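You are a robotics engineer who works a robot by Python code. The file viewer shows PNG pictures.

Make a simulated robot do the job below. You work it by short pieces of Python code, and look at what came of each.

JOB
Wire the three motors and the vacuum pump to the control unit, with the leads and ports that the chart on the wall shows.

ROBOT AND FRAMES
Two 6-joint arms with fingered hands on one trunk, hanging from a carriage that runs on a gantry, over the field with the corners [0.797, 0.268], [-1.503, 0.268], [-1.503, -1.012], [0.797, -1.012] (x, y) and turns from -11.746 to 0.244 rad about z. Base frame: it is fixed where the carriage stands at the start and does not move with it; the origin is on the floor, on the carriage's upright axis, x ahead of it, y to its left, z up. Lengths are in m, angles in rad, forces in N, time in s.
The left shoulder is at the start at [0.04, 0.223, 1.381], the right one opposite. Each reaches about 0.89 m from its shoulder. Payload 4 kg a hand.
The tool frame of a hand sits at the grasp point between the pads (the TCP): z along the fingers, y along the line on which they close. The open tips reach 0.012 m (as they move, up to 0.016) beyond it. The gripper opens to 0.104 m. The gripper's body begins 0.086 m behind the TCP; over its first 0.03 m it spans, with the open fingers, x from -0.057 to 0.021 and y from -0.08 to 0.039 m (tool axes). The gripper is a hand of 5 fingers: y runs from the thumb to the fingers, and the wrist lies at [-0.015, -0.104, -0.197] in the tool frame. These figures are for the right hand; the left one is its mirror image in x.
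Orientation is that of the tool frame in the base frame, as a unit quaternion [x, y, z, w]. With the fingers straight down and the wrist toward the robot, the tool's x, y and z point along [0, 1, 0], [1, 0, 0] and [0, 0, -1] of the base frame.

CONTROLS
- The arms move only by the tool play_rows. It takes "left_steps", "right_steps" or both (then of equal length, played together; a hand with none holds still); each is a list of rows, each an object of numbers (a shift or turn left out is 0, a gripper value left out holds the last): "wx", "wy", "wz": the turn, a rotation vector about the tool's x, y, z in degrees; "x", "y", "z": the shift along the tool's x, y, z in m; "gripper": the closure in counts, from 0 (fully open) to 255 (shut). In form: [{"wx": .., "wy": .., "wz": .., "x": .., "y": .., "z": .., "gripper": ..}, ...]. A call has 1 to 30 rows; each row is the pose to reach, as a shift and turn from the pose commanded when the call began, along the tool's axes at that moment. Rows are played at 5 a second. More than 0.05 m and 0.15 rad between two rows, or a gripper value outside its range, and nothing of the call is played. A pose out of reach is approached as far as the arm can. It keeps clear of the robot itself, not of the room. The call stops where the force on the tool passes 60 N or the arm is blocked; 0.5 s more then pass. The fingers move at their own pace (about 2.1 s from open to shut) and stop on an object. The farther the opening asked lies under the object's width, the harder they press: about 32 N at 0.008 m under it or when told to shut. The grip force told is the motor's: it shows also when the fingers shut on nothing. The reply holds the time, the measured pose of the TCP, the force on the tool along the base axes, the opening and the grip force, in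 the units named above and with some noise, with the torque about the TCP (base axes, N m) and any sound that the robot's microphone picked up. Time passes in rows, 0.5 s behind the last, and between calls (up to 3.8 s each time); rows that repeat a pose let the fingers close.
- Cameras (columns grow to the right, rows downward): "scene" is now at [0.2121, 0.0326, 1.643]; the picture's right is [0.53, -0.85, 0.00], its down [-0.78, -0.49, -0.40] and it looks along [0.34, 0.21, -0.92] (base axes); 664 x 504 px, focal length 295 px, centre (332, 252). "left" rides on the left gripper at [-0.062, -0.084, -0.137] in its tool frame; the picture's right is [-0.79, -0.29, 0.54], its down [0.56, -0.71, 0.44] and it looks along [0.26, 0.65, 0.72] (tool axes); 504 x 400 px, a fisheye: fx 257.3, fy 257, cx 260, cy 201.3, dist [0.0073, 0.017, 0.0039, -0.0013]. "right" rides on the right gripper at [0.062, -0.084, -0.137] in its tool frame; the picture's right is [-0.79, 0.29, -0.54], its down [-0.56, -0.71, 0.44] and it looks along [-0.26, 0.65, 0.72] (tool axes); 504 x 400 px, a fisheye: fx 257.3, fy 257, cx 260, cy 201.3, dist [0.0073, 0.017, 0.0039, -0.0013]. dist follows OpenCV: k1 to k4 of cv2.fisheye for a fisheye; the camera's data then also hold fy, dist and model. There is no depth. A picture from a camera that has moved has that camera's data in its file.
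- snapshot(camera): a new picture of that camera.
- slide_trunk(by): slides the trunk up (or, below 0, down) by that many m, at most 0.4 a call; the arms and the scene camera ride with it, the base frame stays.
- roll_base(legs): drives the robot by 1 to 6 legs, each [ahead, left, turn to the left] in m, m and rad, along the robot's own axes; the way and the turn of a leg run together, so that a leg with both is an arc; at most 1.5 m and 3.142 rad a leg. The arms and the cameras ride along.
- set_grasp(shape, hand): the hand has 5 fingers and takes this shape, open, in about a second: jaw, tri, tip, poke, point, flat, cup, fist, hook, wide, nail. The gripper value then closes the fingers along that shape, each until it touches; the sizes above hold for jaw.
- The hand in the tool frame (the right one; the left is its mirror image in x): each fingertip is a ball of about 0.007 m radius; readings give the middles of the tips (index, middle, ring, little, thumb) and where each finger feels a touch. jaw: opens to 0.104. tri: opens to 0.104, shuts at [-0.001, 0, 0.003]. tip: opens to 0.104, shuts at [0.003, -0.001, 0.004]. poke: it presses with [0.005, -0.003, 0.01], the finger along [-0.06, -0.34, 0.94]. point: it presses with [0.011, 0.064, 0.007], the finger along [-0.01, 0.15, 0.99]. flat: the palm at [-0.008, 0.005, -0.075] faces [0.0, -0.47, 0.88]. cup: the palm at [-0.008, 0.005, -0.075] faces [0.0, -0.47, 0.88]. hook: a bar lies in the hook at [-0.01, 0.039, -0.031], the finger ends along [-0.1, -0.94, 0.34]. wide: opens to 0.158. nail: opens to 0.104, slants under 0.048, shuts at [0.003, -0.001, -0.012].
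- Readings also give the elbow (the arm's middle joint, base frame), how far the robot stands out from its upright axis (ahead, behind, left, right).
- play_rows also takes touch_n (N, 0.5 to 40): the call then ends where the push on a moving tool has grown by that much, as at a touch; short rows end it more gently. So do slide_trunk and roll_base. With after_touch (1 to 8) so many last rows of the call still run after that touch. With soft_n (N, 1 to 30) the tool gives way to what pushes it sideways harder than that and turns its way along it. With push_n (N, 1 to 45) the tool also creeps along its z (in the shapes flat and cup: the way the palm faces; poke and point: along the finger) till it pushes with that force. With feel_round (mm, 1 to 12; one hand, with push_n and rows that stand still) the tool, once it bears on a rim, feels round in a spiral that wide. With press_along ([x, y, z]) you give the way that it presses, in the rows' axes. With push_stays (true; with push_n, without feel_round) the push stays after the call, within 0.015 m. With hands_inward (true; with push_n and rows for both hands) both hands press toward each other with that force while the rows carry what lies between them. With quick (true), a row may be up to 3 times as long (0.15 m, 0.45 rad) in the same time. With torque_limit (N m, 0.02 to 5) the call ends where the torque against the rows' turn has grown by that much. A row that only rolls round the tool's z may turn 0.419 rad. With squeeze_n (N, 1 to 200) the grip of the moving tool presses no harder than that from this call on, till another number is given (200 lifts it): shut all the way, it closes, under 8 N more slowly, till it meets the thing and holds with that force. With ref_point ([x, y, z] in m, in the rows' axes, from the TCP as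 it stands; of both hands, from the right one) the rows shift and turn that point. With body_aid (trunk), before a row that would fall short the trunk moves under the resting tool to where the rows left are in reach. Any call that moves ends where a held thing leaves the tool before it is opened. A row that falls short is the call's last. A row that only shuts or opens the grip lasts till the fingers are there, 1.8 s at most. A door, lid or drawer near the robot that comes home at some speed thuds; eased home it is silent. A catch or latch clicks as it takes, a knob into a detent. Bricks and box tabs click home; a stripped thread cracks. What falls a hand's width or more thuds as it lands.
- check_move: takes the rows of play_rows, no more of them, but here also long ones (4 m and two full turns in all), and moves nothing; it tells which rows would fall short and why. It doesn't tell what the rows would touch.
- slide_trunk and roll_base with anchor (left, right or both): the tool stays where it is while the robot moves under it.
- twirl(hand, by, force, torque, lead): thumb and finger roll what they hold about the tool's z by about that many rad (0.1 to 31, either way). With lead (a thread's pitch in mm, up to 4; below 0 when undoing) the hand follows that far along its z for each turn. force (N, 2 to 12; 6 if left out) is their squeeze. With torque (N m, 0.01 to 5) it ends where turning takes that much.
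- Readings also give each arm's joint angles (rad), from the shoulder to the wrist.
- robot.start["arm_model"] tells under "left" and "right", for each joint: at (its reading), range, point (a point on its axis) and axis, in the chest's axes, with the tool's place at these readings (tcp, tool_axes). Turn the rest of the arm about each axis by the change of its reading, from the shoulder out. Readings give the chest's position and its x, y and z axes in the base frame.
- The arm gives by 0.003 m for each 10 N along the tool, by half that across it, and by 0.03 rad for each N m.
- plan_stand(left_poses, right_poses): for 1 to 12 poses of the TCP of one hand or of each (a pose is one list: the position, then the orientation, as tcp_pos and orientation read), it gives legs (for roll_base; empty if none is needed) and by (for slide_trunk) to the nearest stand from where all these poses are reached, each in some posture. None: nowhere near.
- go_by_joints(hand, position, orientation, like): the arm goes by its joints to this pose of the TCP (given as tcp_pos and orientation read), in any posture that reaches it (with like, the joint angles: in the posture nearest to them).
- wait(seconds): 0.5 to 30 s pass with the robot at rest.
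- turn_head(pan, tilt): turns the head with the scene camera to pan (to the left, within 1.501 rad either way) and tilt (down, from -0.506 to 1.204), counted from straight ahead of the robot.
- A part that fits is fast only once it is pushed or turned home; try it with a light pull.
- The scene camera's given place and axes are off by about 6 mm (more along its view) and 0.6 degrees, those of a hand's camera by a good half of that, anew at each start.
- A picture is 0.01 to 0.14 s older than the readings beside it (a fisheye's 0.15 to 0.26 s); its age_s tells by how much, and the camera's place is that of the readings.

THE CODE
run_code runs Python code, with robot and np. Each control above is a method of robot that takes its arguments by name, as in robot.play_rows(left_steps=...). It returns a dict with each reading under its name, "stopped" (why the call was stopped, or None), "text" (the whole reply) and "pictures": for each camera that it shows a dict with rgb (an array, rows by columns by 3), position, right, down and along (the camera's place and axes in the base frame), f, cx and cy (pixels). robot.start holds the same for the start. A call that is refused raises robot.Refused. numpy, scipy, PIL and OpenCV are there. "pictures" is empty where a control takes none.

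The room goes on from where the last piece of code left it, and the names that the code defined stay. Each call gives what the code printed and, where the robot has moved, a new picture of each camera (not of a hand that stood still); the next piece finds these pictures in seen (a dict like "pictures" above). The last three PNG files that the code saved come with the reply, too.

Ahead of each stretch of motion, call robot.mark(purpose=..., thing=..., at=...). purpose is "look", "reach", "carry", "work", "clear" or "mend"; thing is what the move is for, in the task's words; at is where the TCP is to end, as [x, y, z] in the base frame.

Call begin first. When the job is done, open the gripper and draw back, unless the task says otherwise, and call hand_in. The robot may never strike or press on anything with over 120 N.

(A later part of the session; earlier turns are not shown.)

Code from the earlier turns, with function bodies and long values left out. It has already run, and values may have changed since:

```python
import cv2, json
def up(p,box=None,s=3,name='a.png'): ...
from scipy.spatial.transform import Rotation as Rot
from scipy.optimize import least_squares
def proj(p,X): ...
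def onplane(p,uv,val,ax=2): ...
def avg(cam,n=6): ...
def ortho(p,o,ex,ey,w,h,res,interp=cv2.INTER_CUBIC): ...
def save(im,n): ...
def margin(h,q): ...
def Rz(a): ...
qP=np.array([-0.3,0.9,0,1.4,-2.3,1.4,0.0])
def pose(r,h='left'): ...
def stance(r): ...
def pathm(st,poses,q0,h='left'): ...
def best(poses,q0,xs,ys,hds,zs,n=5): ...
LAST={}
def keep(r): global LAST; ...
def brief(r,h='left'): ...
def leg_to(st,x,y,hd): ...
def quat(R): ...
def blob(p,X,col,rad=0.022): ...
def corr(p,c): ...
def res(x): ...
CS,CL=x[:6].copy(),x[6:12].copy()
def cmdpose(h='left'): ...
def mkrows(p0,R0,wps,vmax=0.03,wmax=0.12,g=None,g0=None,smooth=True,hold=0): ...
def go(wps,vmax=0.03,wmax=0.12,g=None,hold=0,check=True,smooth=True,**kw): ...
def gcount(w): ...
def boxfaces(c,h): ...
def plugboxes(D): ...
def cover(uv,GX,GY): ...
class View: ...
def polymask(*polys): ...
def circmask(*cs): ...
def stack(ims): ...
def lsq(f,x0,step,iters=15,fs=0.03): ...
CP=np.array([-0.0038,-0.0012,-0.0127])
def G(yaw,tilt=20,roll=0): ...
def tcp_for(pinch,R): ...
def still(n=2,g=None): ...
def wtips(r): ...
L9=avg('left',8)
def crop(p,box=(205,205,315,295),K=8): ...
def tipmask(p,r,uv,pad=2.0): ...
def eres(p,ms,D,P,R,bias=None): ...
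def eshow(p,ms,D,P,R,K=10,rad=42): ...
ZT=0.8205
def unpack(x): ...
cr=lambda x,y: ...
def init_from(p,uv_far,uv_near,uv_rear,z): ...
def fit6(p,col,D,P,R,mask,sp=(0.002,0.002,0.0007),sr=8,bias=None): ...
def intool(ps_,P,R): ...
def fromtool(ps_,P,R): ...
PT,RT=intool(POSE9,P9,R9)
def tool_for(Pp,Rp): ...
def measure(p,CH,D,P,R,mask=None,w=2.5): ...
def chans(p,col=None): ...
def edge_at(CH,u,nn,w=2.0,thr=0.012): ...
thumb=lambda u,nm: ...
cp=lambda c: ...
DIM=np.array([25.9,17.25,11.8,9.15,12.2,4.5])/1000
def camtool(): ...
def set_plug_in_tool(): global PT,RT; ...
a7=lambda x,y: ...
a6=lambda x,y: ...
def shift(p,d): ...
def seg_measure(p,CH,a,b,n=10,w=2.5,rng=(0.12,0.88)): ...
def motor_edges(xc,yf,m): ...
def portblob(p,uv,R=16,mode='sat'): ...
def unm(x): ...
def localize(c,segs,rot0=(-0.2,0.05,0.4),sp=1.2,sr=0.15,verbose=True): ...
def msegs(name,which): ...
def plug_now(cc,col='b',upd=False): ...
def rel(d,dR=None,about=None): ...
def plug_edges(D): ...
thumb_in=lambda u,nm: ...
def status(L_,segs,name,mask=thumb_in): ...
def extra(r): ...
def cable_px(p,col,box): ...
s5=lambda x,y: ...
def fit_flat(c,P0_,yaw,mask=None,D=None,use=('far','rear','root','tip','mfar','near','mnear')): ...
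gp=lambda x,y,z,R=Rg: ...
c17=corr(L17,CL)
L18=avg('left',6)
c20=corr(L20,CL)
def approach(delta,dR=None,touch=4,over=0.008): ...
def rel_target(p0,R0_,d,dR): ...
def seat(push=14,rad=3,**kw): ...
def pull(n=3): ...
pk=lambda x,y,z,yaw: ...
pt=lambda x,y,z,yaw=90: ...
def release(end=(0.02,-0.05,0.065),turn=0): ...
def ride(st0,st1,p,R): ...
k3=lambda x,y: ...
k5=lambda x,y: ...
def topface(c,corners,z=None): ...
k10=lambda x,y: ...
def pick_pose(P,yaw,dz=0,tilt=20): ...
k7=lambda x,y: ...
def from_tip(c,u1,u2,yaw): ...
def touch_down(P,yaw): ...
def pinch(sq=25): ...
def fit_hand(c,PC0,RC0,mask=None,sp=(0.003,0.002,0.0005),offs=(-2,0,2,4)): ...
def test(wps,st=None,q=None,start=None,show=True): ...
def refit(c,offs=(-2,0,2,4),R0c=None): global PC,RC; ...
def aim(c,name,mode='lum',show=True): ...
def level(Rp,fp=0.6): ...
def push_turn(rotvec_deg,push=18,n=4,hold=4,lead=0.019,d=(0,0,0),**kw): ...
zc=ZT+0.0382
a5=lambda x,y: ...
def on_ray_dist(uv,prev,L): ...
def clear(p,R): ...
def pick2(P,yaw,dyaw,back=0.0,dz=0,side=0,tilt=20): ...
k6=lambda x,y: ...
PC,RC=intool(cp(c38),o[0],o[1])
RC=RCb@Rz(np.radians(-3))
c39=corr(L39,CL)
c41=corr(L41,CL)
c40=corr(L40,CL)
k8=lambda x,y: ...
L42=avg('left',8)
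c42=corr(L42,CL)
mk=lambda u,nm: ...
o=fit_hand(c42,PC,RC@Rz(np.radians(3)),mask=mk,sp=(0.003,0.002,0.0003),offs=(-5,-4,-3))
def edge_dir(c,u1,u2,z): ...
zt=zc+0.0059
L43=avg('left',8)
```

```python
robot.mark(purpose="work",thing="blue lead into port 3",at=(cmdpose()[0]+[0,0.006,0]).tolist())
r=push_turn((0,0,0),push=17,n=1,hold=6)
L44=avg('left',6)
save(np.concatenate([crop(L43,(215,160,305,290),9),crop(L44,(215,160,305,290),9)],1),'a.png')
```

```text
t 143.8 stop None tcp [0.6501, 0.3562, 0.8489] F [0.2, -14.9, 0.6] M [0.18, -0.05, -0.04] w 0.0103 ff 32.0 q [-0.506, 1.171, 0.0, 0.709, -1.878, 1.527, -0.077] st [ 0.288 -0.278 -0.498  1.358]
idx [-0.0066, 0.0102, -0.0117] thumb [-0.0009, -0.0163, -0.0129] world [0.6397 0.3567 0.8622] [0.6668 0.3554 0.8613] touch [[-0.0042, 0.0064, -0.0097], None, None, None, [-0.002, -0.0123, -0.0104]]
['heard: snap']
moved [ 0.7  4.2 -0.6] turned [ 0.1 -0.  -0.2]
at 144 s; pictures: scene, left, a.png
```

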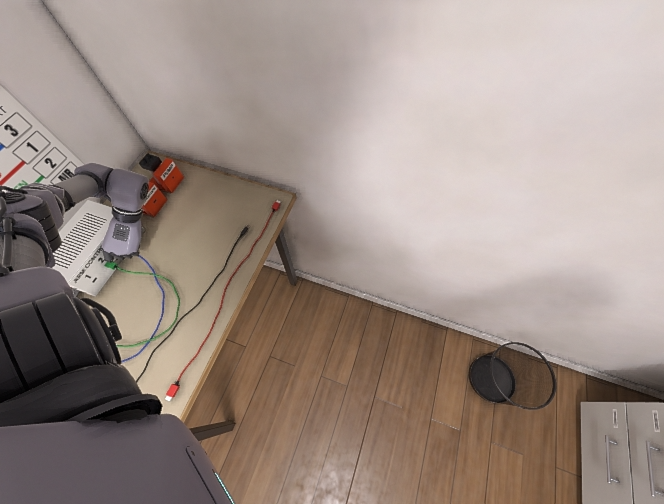

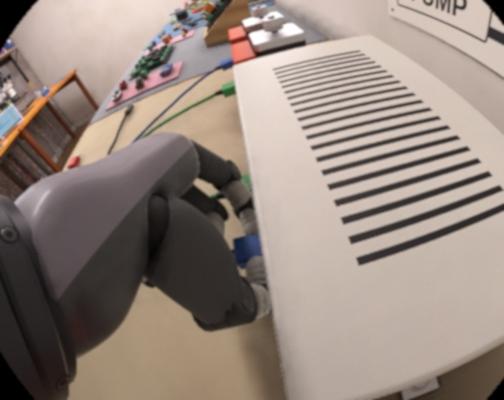

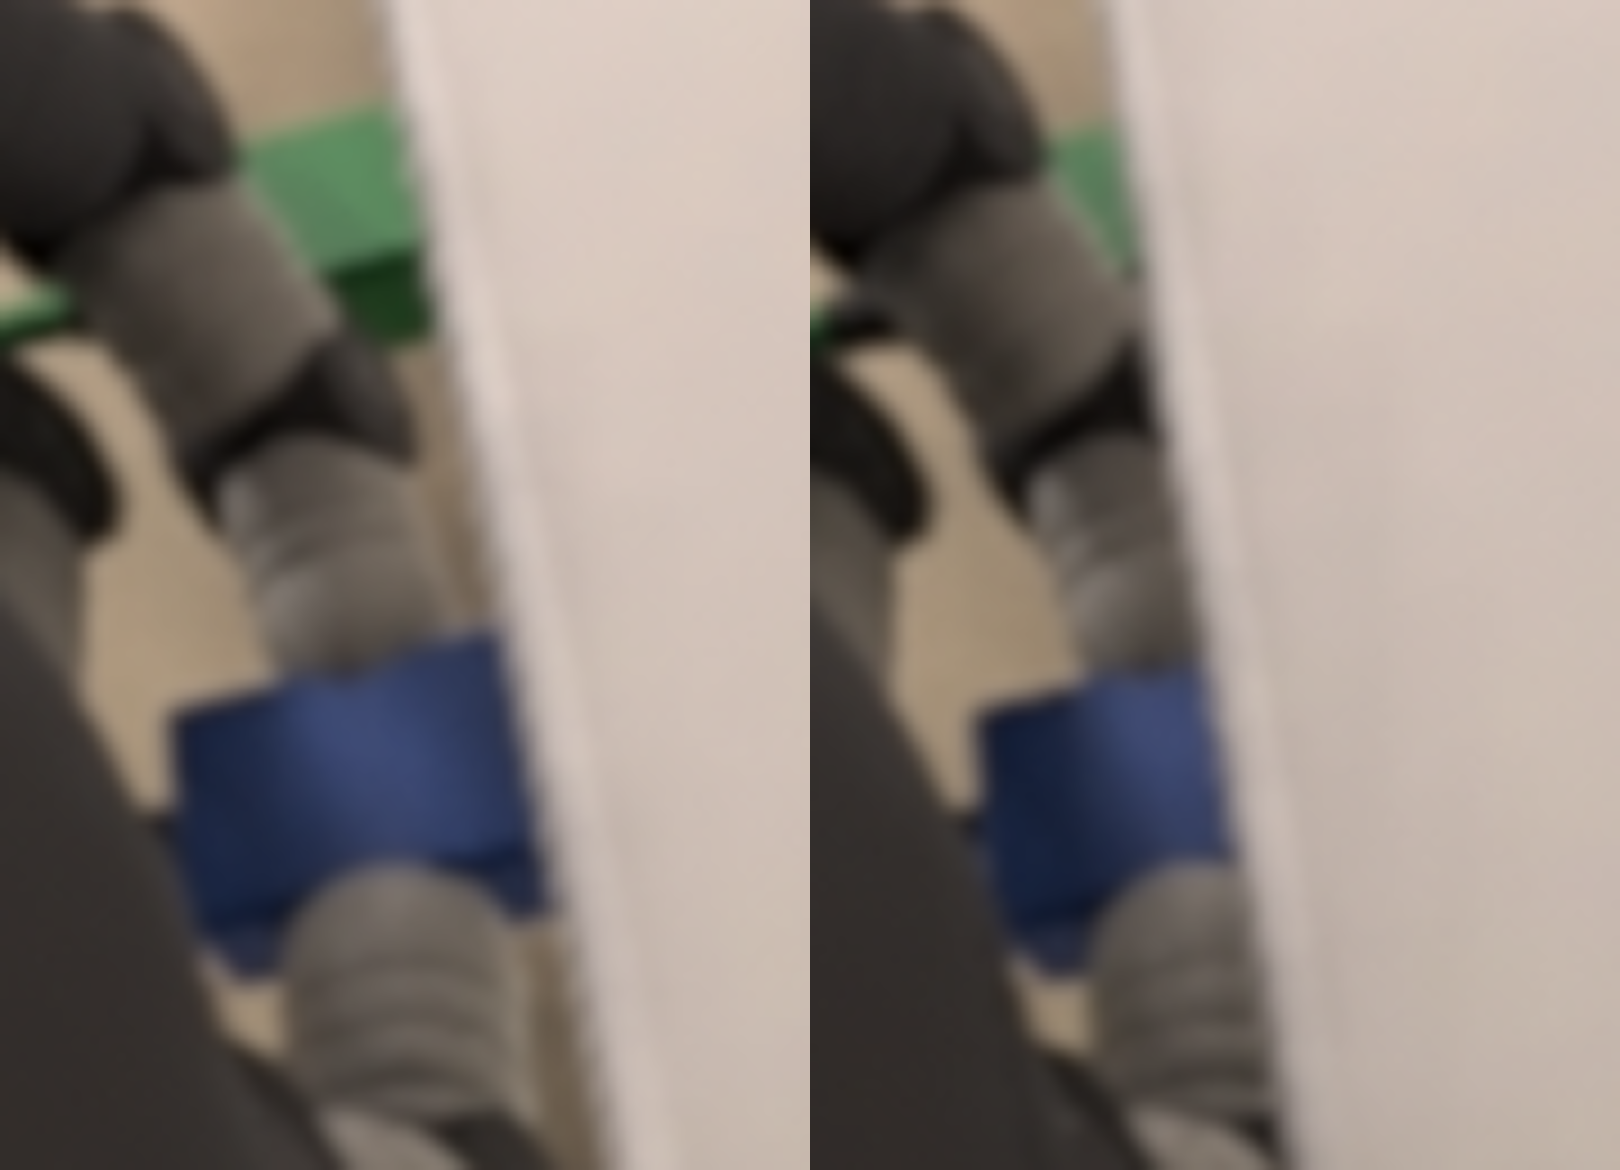

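```python
r=pull()
assert r['left_ft_force'][1]>1.5
def release(end=(0.02,-0.05,0.065),turn=0,w=0.023):
    p_a,R_a=cmdpose()
    robot.mark(purpose="clear",thing="lead",at=(p_a+end).tolist())
    rows,poses=mkrows(p_a,R_a,[(p_a+[0,-0.005,0.022],R_a),(p_a+end,Rz(np.radians(turn))@R_a)],vmax=0.02,g=gcount(w))
    m,qs=pathm(stance(LAST),poses,np.array(LAST['left_joint angles'])); assert m>-0.2,m
    r=keep(robot.play_rows(left_steps=still(1,gcount(w))+rows)); brief(r); extra(r); return r
r=release((0.015,-0.075,0.035),5)
L45=avg('left',6); c45=corr(L45,CL); up(L45,(230,60,480,330),5,'a.png')
q=np.array(r['left_joint angles'])
o=best([pk(0.30,0.17,0.89,140),pk(0.27,0.13,0.87,178),pk(0.27,0.13,0.828,178),pk(0.30,0.17,0.88,130),pk(0.33,0.22,0.88,94)],qP,np.arange(-0.25,0.1,0.04),np.arange(-0.42,-0.15,0.04),(-0.35,-0.498),(1.358,1.43),8)
```

```text
t 144.9 stop None tcp [0.6499, 0.3532, 0.8508] F [3.2, 4.7, -5.4] M [-0.1, 0.02, -0.05] w 0.0088 ff 32.0 q [-0.531, 1.178, 0.0, 0.745, -1.864, 1.525, -0.047] st [ 0.289 -0.275 -0.498  1.358]
[]
moved [-0.2 -3.   1.9]
t 148.4 stop None tcp [0.6638, 0.2775, 0.887] F [-0.2, 0.3, 0.1] M [-0.01, -0.01, -0.01] w 0.0233 ff 0.0 q [-0.744, 1.339, 0.0, 1.056, -1.56, 1.531, 0.264] st [ 0.288 -0.276 -0.498  1.358]
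[]
0.39 [ 0.03 -0.34 -0.35  1.43] [[-0.53, 1.04, 0.97, -1.54, 1.5, 0.73], [-0.42, 1.02, 1.06, -2.1, 1.57, 0.23]]
0.38 [-0.05 -0.26 -0.5   1.43] [[-0.52, 1.02, 1.01, -1.48, 1.48, 0.89], [-0.37, 0.99, 1.05, -2.06, 1.63, 0.36]]
0.36 [ 0.03 -0.3  -0.35  1.43] [[-0.56, 1.03, 1.11, -1.55, 1.48, 0.86], [-0.42, 0.99, 1.18, -2.12, 1.62, 0.34]]
0.36 [-0.05 -0.3  -0.5   1.43] [[-0.5, 1.03, 0.87, -1.47, 1.51, 0.76], [-0.37, 1.02, 0.93, -2.04, 1.58, 0.25]]
0.33 [ 0.03 -0.26 -0.35  1.43] [[-0.55, 1.0, 1.23, -1.59, 1.47, 0.98], [-0.41, 0.95, 1.28, -2.16, 1.68, 0.44]]
0.33 [-0.05 -0.22 -0.5   1.43] [[-0.51, 0.99, 1.13, -1.52, 1.47, 1.01], [-0.34, 0.95, 1.15, -2.1, 1.68, 0.46]]
0.31 [-0.09 -0.26 -0.5   1.43] [[-0.31, 0.98, 0.86, -1.62, 1.6, 0.85], [-0.17, 0.95, 0.9, -2.19, 1.69, 0.27]]
0.31 [-0.01 -0.3  -0.35  1.43] [[-0.36, 0.98, 0.99, -1.67, 1.59, 0.84], [-0.25, 0.95, 1.06, -2.24, 1.7, 0.27]]
at 148 s; pictures: scene, left, a.png
```

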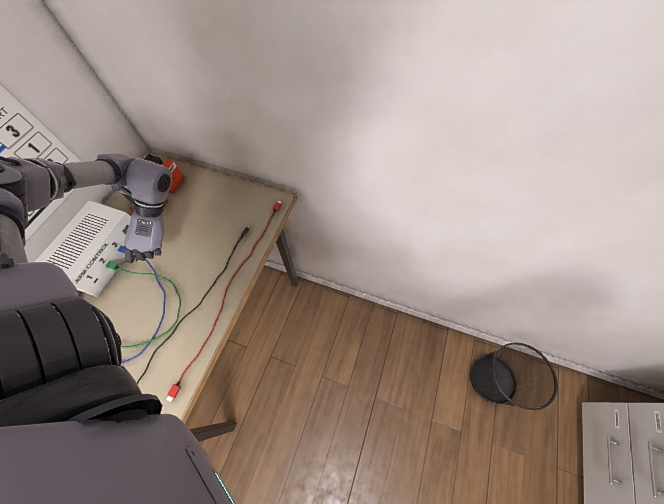

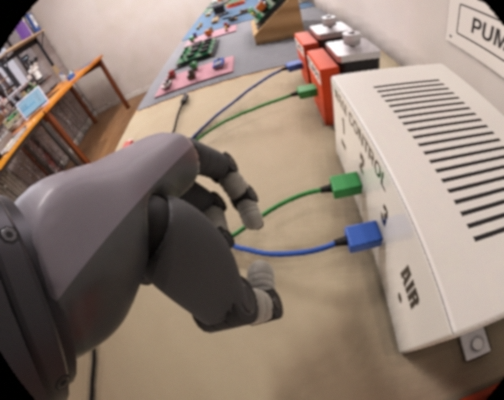

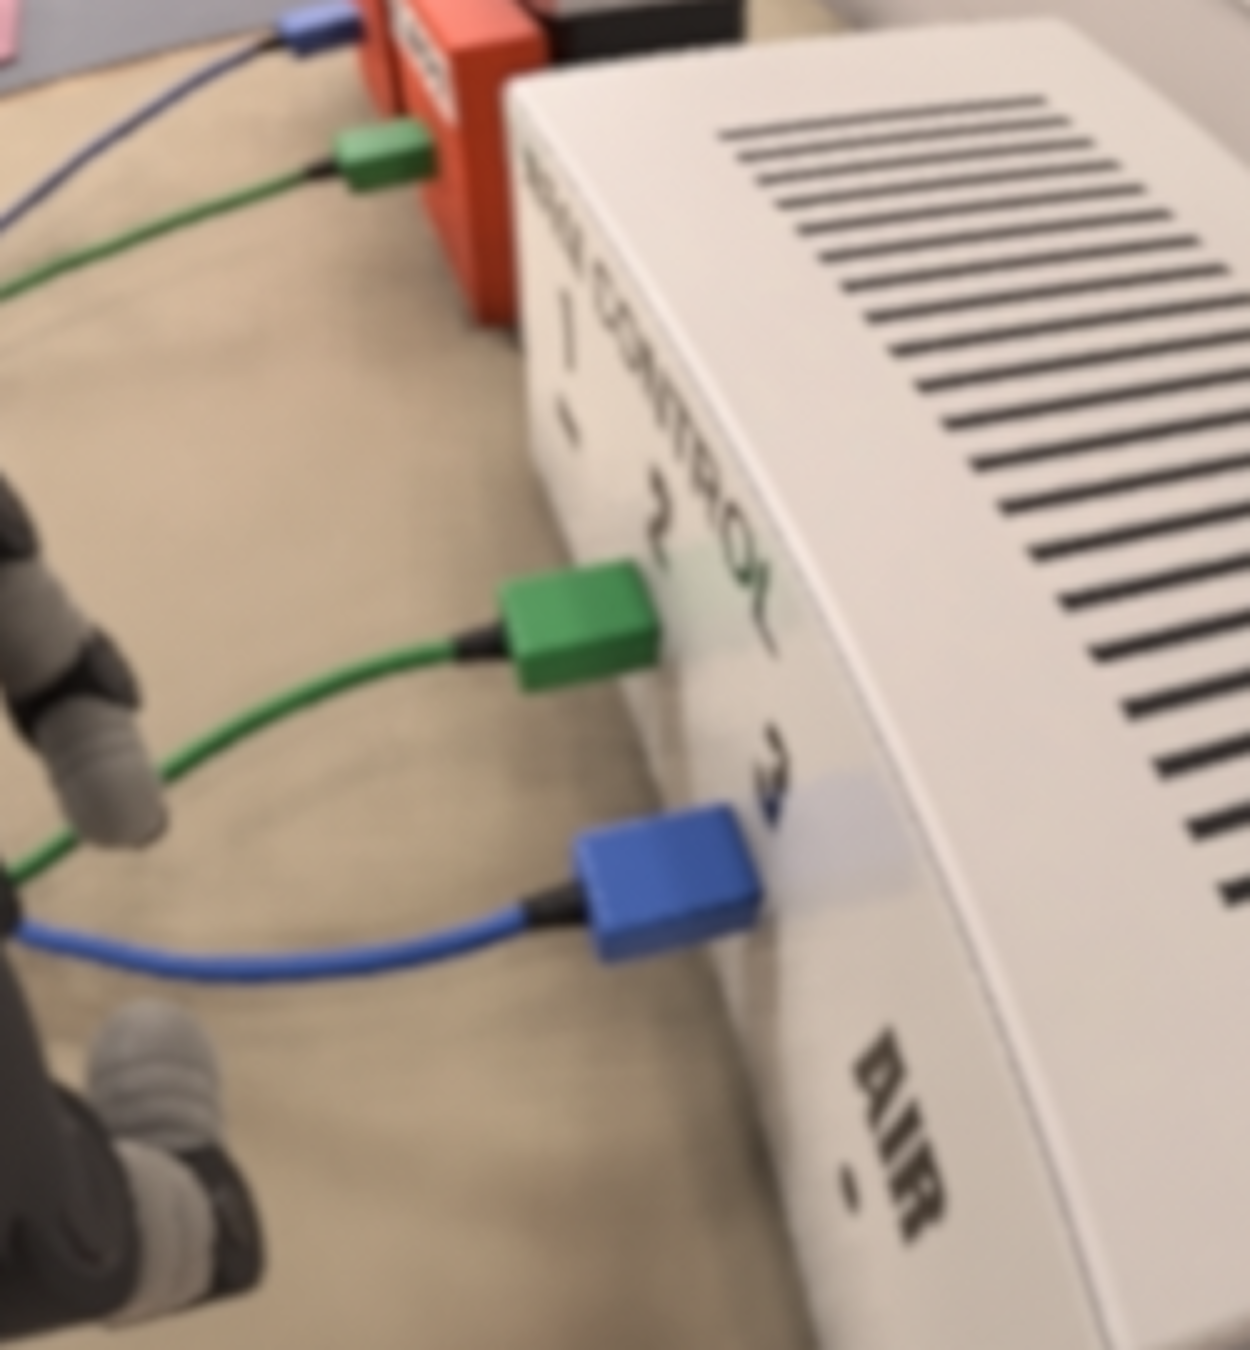

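```python
robot.mark(purpose="reach",thing="black lead, near plug",at=pk(0.272,0.133,0.828,178)[0].tolist())
r=keep(robot.slide_trunk(by=1.43-stance(LAST)[3])); brief(r)
r=keep(robot.roll_base(legs=[leg_to(stance(LAST),-0.05,-0.285,-0.498)])); brief(r)
L46=avg('left',6); c46=corr(L46,CL)
ims=[ortho(c_,(0.23,0.155,ZT+0.005),(1,0,0),(0,-1,0),0.1,0.045,0.0001) for c_ in (c17,corr(L18,CL),c20,corr(L9,CL))]
save(np.concatenate(ims,0),'a.png')
```

```text
t 149.9 stop None tcp [0.6644, 0.2775, 0.9592] F [-0.1, -0.5, 0.4] M [0.0, 0.0, 0.01] w 0.0233 ff 0.0 q [-0.745, 1.339, 0.0, 1.056, -1.559, 1.527, 0.262] st [ 0.288 -0.276 -0.498  1.431]
t 152.3 stop None tcp [0.3277, 0.2679, 0.9586] F [-0.2, 0.2, -0.1] M [0.03, 0.03, 0.03] w 0.0233 ff 0.1 q [-0.747, 1.34, 0.0, 1.056, -1.557, 1.527, 0.264] st [-0.05  -0.285 -0.5    1.43 ]
at 152 s; pictures: scene, right, left, a.png
```

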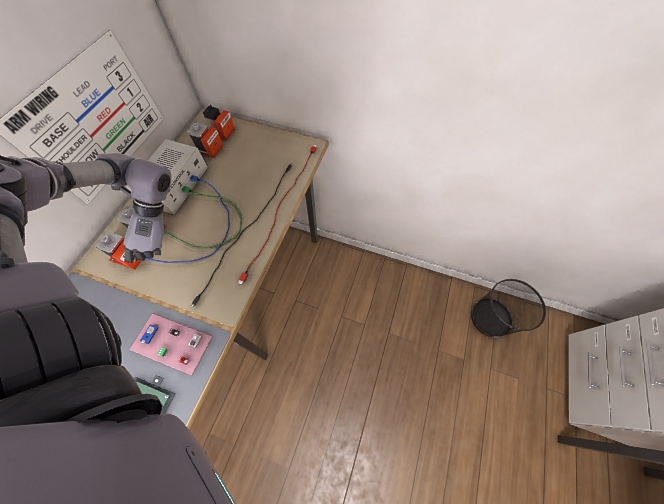

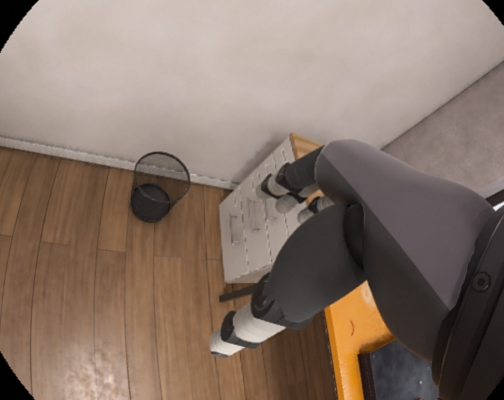

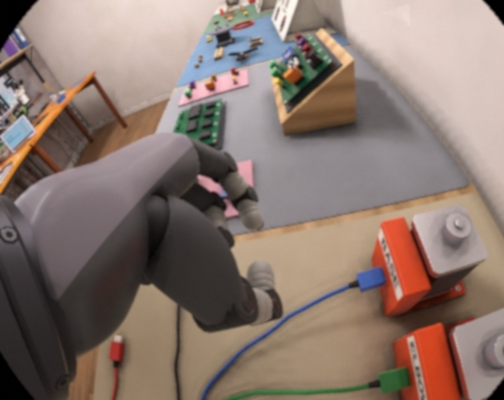

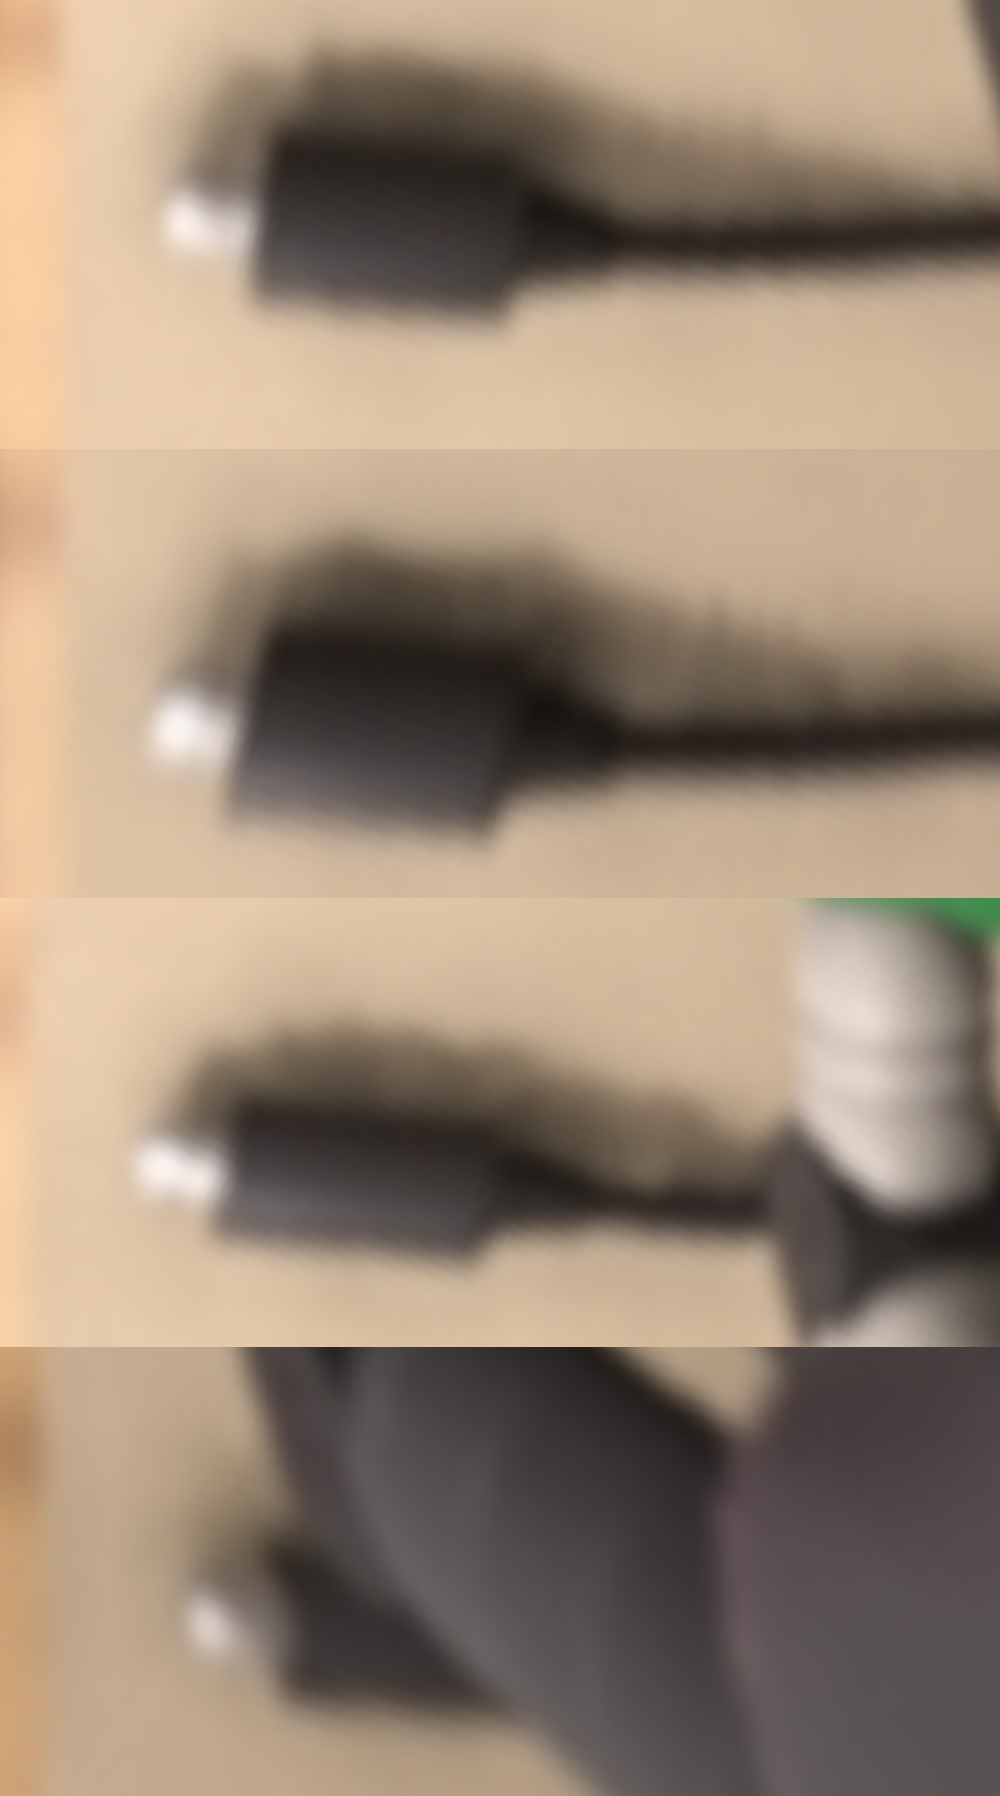

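```python
Pk=np.array([0.2555,0.130,0.826]); yk=174
wps=[pk(0.30,0.19,0.91,135),pick2(Pk,yk,4,0,0.045),pick2(Pk,yk,4,0,0.018)]
m,_=test(wps); assert m>0
r=go(wps,g=gcount(0.025)); wtips(r)
L47=avg('left',8); c47=corr(L47,CL); up(L47,(205,195,325,305),11,'a.png')
```

```text
0.38 16 16 [[-0.69, 1.3, 1.04, -1.57, 1.56, 0.32], [-0.59, 1.16, 0.98, -1.52, 1.56, 0.57], [-0.62, 1.07, 0.97, -1.3, 1.43, 0.86], [-0.74, 1.01, 1.02, -1.04, 1.22, 1.08], [-0.65, 0.9, 0.93, -1.08, 1.2, 1.11]]
t 156.0 stop None tcp [0.2688, 0.1305, 0.8327] F [0.3, -0.3, 0.5] M [0.0, 0.02, 0.02] w 0.0246 ff 0.1 q [-0.651, 0.897, 0.0, 0.923, -1.084, 1.203, 1.114] st [-0.05  -0.284 -0.5    1.43 ]
idx [-0.0085, 0.0198, -0.0118] thumb [-0.0016, -0.0197, -0.0133] world [0.2672 0.1097 0.8456] [0.2697 0.1497 0.8468] touch None
at 156 s; pictures: scene, left, a.png
```

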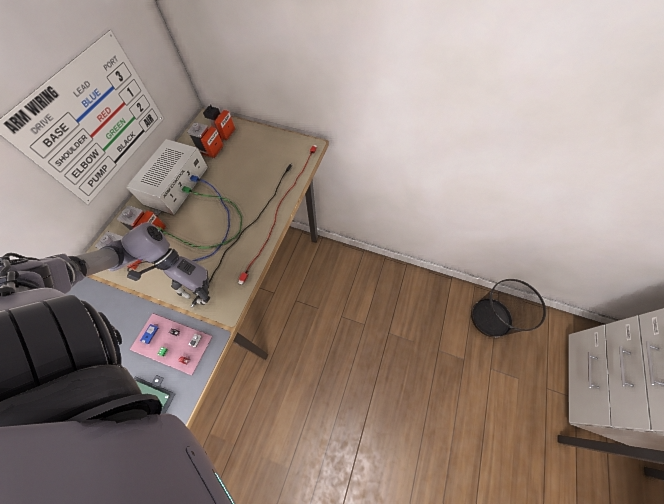

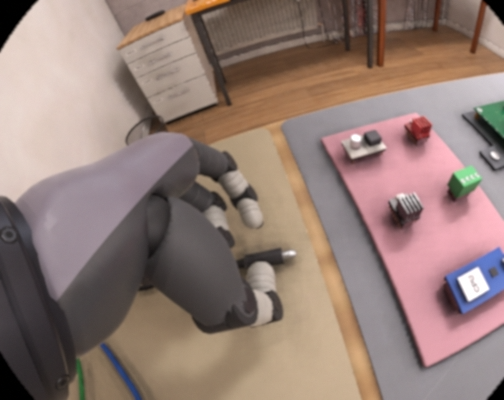

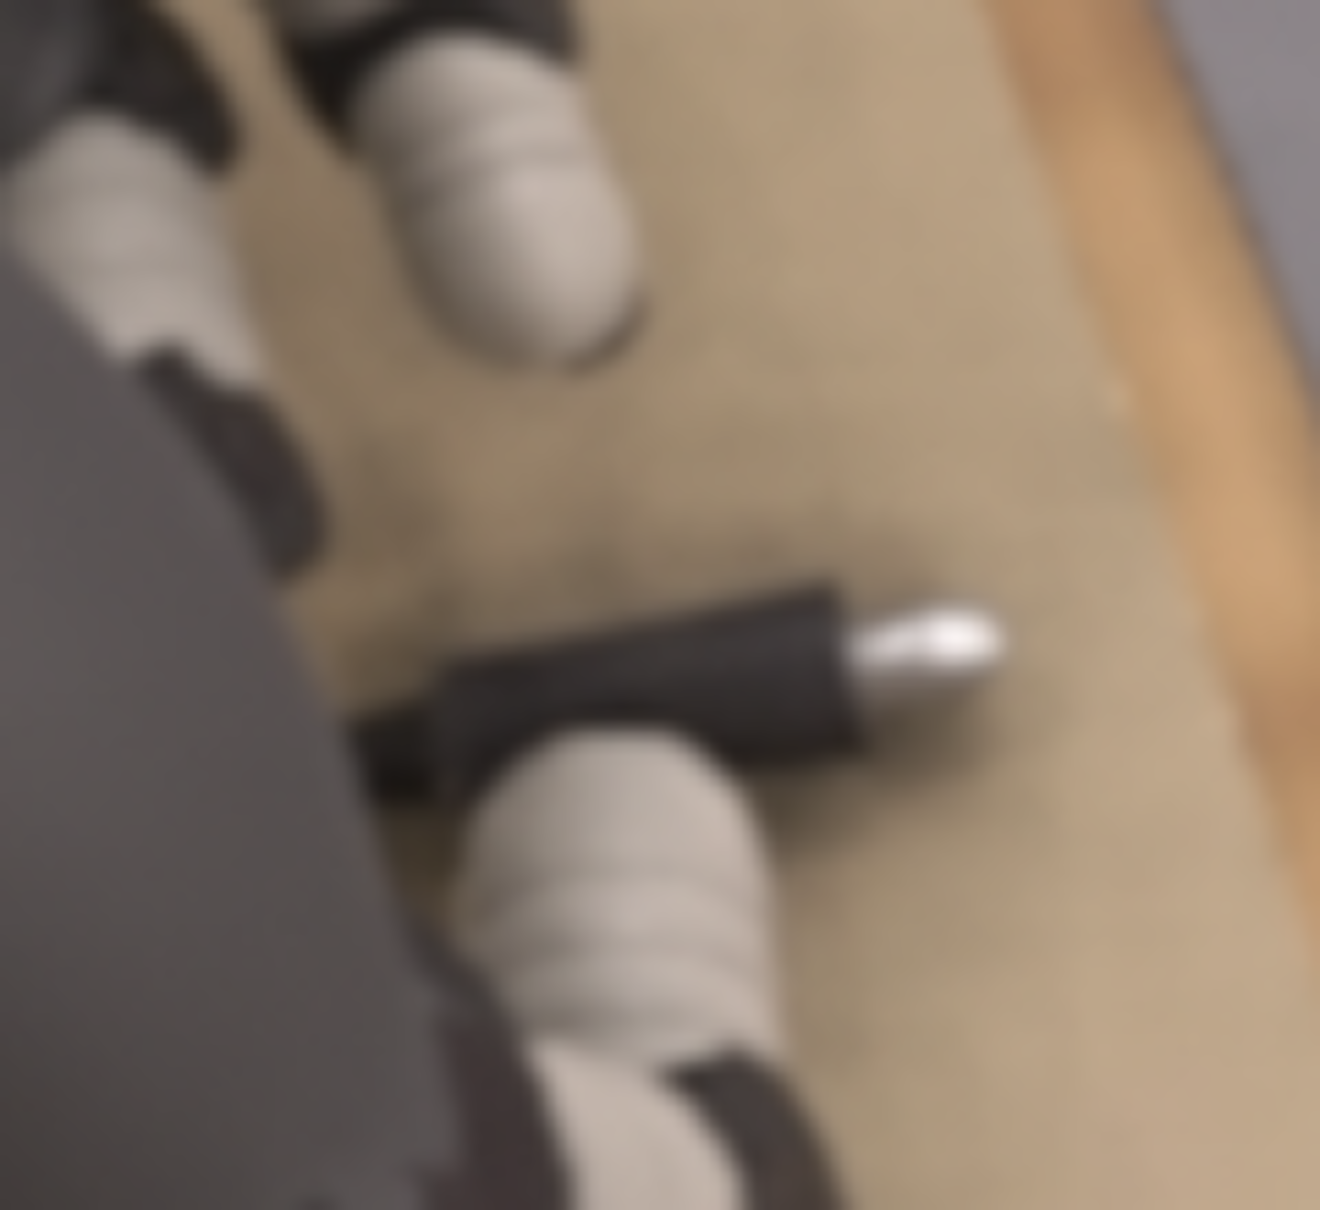

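```python
k11=lambda x,y:np.array([(x+.5)/11-.5+205,(y+.5)/11-.5+195])
RK=0.0055
a=onplane(c47,k11(848,665),ZT+RK); b=onplane(c47,k11(835,583),ZT+RK+0.0026); c_=onplane(c47,k11(440,662),ZT+RK+0.0026); e=onplane(c47,k11(1003,645),ZT+RK)
yk=float(np.degrees(np.arctan2(*(b-c_)[1::-1])))%360; print(a,yk,np.linalg.norm(b-c_),'tip',e,np.linalg.norm(e-a))
Pk=a
r=go([pick2(Pk,yk,4,0,0.008),pick2(Pk,yk,4,0,-0.005)],vmax=0.004,smooth=False,touch_n=2.5); wtips(r)
L48=avg('left',6); c48=corr(L48,CL)
assert r['stopped'] and r['left_tcp_pos'][2]<0.818
p0,R0_=cmdpose()
r=keep(robot.play_rows(left_steps=still(2,255),squeeze_n=6,push_n=3,press_along=(R0_.T@[0,0,-1.]).tolist())); brief(r); wtips(r)
L49=avg('left',6); c49=corr(L49,CL)
save(np.concatenate([crop(L48),crop(L49)],1),'a.png')
```

```text
[0.2572 0.134  0.826 ] 174.27915484856783 0.025227276677680613 tip [0.2478 0.1357 0.826 ] 0.009603261964122516
t 157.8 stop stopped in row 6 (left hand): the force on the tool changed by as much as was asked; the commanded pose now lies on the row's line, as far along as the tool got tcp [0.2693, 0.1351, 0.8147] F [-1.2, 0.4, 1.2] M [-0.01, -0.04, 0.01] w 0.0256 ff 0.0 q [-0.569, 0.85, 0.0, 0.812, -1.133, 1.236, 1.061] st [-0.05  -0.285 -0.5    1.43 ]
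idx [-0.0085, 0.0198, -0.0118] thumb [-0.0013, -0.0201, -0.0129] world [0.2676 0.1143 0.8276] [0.27   0.1548 0.8283] touch [None, None, None, None, [0.0045, -0.0153, -0.0059]]
t 160.3 stop None tcp [0.2697, 0.1354, 0.8146] F [-0.7, 0.0, 3.7] M [0.02, -0.05, 0.04] w 0.0064 ff 6.0 q [-0.565, 0.85, 0.0, 0.808, -1.134, 1.237, 1.061] st [-0.05  -0.284 -0.5    1.43 ]
idx [-0.0077, 0.008, -0.0123] thumb [-0.0009, -0.0137, -0.0131] world [0.2675 0.1264 0.8283] [0.2716 0.1488 0.8279] touch [[-0.0055, 0.0033, -0.0108], None, None, None, [-0.0005, -0.0085, -0.0104]]
at 160 s; pictures: scene, left, a.png
```

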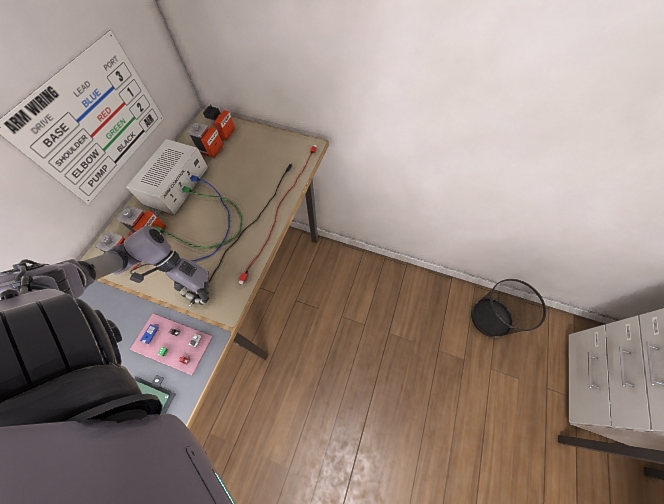

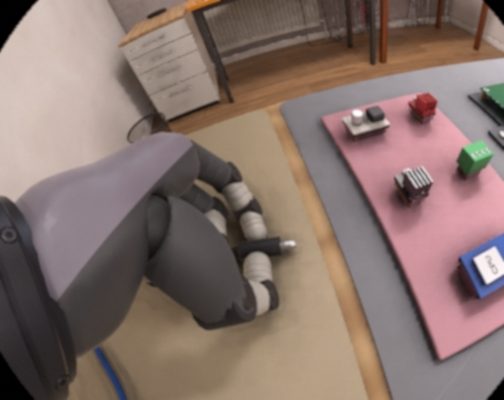

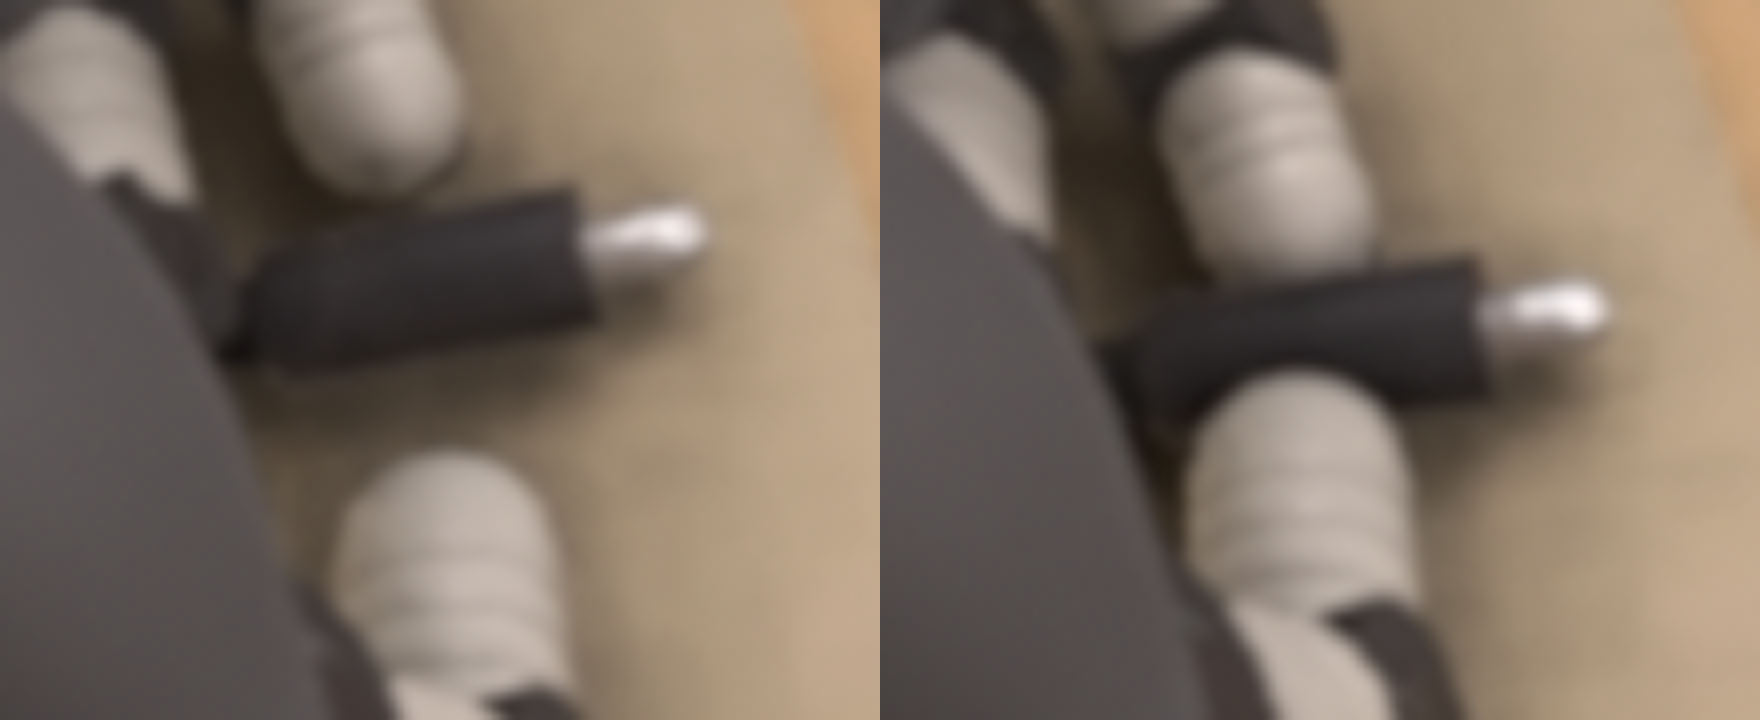

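```python
r=keep(robot.play_rows(left_steps=still(2,255),squeeze_n=25)); brief(r); wtips(r)
L50=avg('left',8); c50=corr(L50,CL); POSE50=pose(r)
robot.mark(purpose="carry",thing="black lead to the AIR port",at=[0.70,0.354,0.848])
p0,R0_=cmdpose()
wps=[(p0+[0,0,0.03],R0_),pk(0.30,0.16,0.89,135),pk(0.335,0.215,0.895,98)]
m,_=test(wps); assert m>0
r=go(wps,g=255,squeeze_n=25); wtips(r)
L51=avg('left',8); c51=corr(L51,CL)
save(np.concatenate([crop(L50,(225,225,305,275),11),crop(L51,(225,225,305,275),11)],0),'a.png')
```

```text
t 161.1 stop None tcp [0.2696, 0.1354, 0.8143] F [-0.2, -0.1, 4.0] M [0.01, -0.03, 0.01] w 0.0059 ff 25.3 q [-0.564, 0.848, 0.0, 0.808, -1.134, 1.237, 1.059] st [-0.05  -0.284 -0.5    1.43 ]
idx [-0.0056, 0.0061, -0.013] thumb [0.0014, -0.0135, -0.0146] world [0.2694 0.1285 0.8281] [0.2742 0.1488 0.8283] touch [[-0.0041, 0.0021, -0.0108], None, None, None, [-0.0006, -0.008, -0.0112]]
0.39 16 16 [[-0.65, 0.9, 0.91, -1.06, 1.2, 1.09], [-0.61, 0.98, 0.94, -1.23, 1.34, 1.0], [-0.51, 1.03, 0.99, -1.53, 1.51, 0.81], [-0.4, 1.03, 0.97, -1.83, 1.61, 0.52], [-0.38, 1.04, 0.99, -1.97, 1.62, 0.35]]
t 164.6 stop None tcp [0.3356, 0.2146, 0.8815] F [0.7, 0.1, 0.2] M [-0.01, 0.0, 0.02] w 0.0041 ff 11.2 q [-0.372, 1.037, 0.0, 0.991, -1.979, 1.628, 0.354] st [-0.05  -0.285 -0.5    1.43 ]
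idx [-0.0063, 0.0055, -0.0123] thumb [0.0006, -0.0129, -0.013] world [0.3292 0.2145 0.8949] [0.3488 0.2133 0.8941] touch [[-0.005, 0.0037, -0.0109], None, None, None, [-0.001, -0.0074, -0.0107]]
at 165 s; pictures: scene, left, a.png
```

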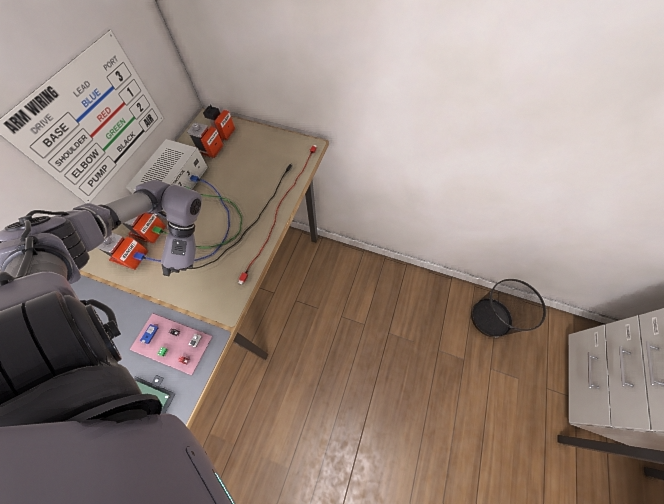

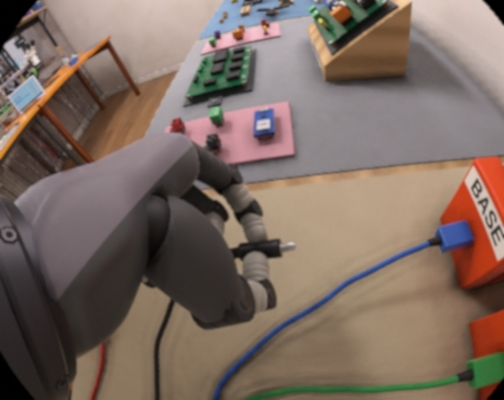

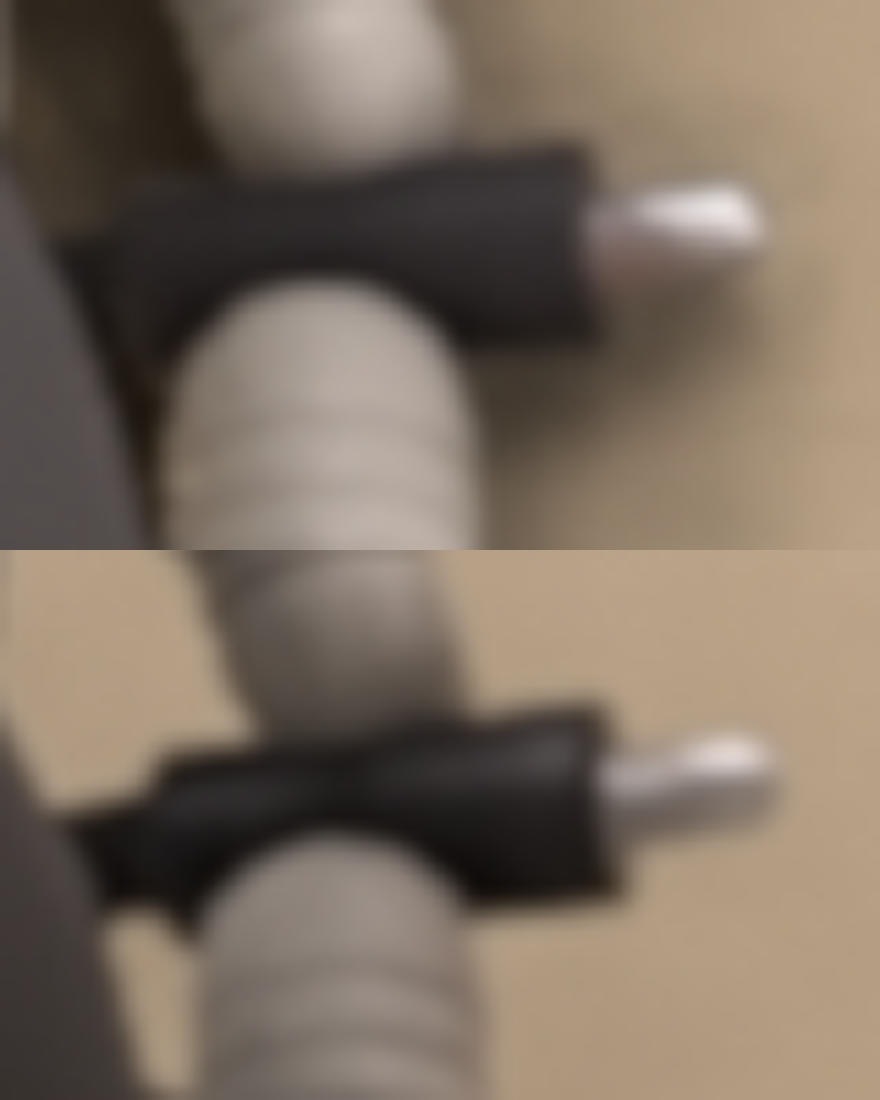

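```python
LK,LT=0.0255,0.0098
def fit_cyl(c,P,R,maskc=((255.5,267,15.5),(254,236,8.5))):
    CH=chans(c); P0_,R0_=P.copy(),R.copy(); x=np.zeros(4); un=lambda x:(P0_+R0_@[x[0]/1000,x[1]/1000,0],R0_@Rz(np.radians(x[2])),RK+x[3]/1000)
    def segs(x):
        P,R,rad=un(x); ax=R[:,0]; n=np.cross(P-c['position'],ax); n/=np.linalg.norm(n)
        return [(P-ax*LK+n*rad,P+n*rad),(P-ax*LK-n*rad,P-n*rad),(P+n*rad*0.95,P+n*0.0035),(P-n*rad*0.95,P-n*0.0035)]
    for it in range(5):
        sg=segs(x); MM=[[q for q in seg_measure(c,CH,a,b,18 if i<2 else 3,3.5 if it<3 else 2,(0.06,0.93) if i<2 else (0.3,0.9)) if all(np.hypot(*(q[1]-m[:2]))>m[2] for m in maskc)] for i,(a,b) in enumerate(sg)]
        def f(x):
            return np.r_[[(u-proj(c,a+(b-a)*s_))@nn for (a,b),ms in zip(segs(x),MM) for s_,u,nn in ms],x*[0.03,0.03,0.02,0.5]]
        x=least_squares(f,x,loss='soft_l1',f_scale=0.3).x
    P,R,rad=un(x); x0,y0,K=225,222,11; im=crop(c,(x0,y0,305,275),K).copy(); tf=lambda u:tuple(np.round((u-[x0,y0]+.5)*K-.5).astype(int).tolist())
    for (a,b),ms in zip(segs(x),MM):
        cv2.line(im,tf(proj(c,a)),tf(proj(c,b)),(255,255,0),1)
        for q in ms: cv2.circle(im,tf(q[1]),3,(255,0,255),-1)
    cv2.drawMarker(im,tf(proj(c,P+R[:,0]*LT)),(0,255,255),cv2.MARKER_CROSS,16,1)
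    print('cyl',x.round(2),P,Rot.from_matrix(R).as_euler('ZYX',degrees=True).round(1)); return P,R,im
kk=lambda x,y:np.array([(x+.5)/11-.5+225,(y+.5)/11-.5+225])
P_,R_,i0=fit_cyl(c50,onplane(c50,kk(598,246),ZT+RK),Rz(np.radians(169)))
PCk,RCk=intool(cp(c50),P_,R_)
Pp,Rp=fromtool(cp(c51),PCk,RCk)
P_,R_,i1=fit_cyl(c51,Pp+Rp@[0.001,0,0],Rp); PC,RC=intool(cp(c51),P_,R_); set_plug_in_tool(); print(PT,(PT-CP)@RT)
save(np.concatenate([i0,i1],0),'a.png')
q=np.array(LAST['left_joint angles'])
o=best([pt(0.704,0.27,0.89),pt(0.704,0.32,0.86),pt(0.704,0.369,0.86)],q,np.arange(0.28,0.45,0.03),np.arange(-0.3,-0.18,0.03),(-0.5,),(1.43,),5)
```

```text
cyl [-0.08  1.16 -9.86 -1.04] [0.259  0.1381 0.826 ] [159.1   0.    0. ]
cyl [-0.31 -0.37  0.93 -1.55] [0.3375 0.2258 0.8931] [79.9 -0.4  0.3]
[-0.0151 -0.0062 -0.0073] [ 0.0134  0.0011 -0.0012]
0.37 [ 0.4  -0.21 -0.5   1.43] [[-0.72, 1.1, 1.24, -1.68, 1.42, 0.62], [-0.54, 1.01, 0.77, -1.78, 1.44, 0.23]]
0.31 [ 0.43 -0.21 -0.5   1.43] [[-0.84, 1.13, 1.32, -1.62, 1.32, 0.65], [-0.68, 1.02, 0.87, -1.7, 1.36, 0.27]]
0.28 [ 0.43 -0.24 -0.5   1.43] [[-0.87, 1.14, 1.23, -1.58, 1.3, 0.55], [-0.63, 1.01, 0.73, -1.71, 1.38, 0.15]]
0.25 [ 0.37 -0.21 -0.5   1.43] [[-0.58, 1.06, 1.15, -1.75, 1.51, 0.58], [-0.38, 0.99, 0.65, -1.89, 1.5, 0.18]]
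0.21 [ 0.4  -0.24 -0.5   1.43] [[-0.74, 1.11, 1.15, -1.64, 1.4, 0.52], [-0.47, 1.0, 0.61, -1.82, 1.44, 0.1]]
at 165 s; pictures: a.png
```

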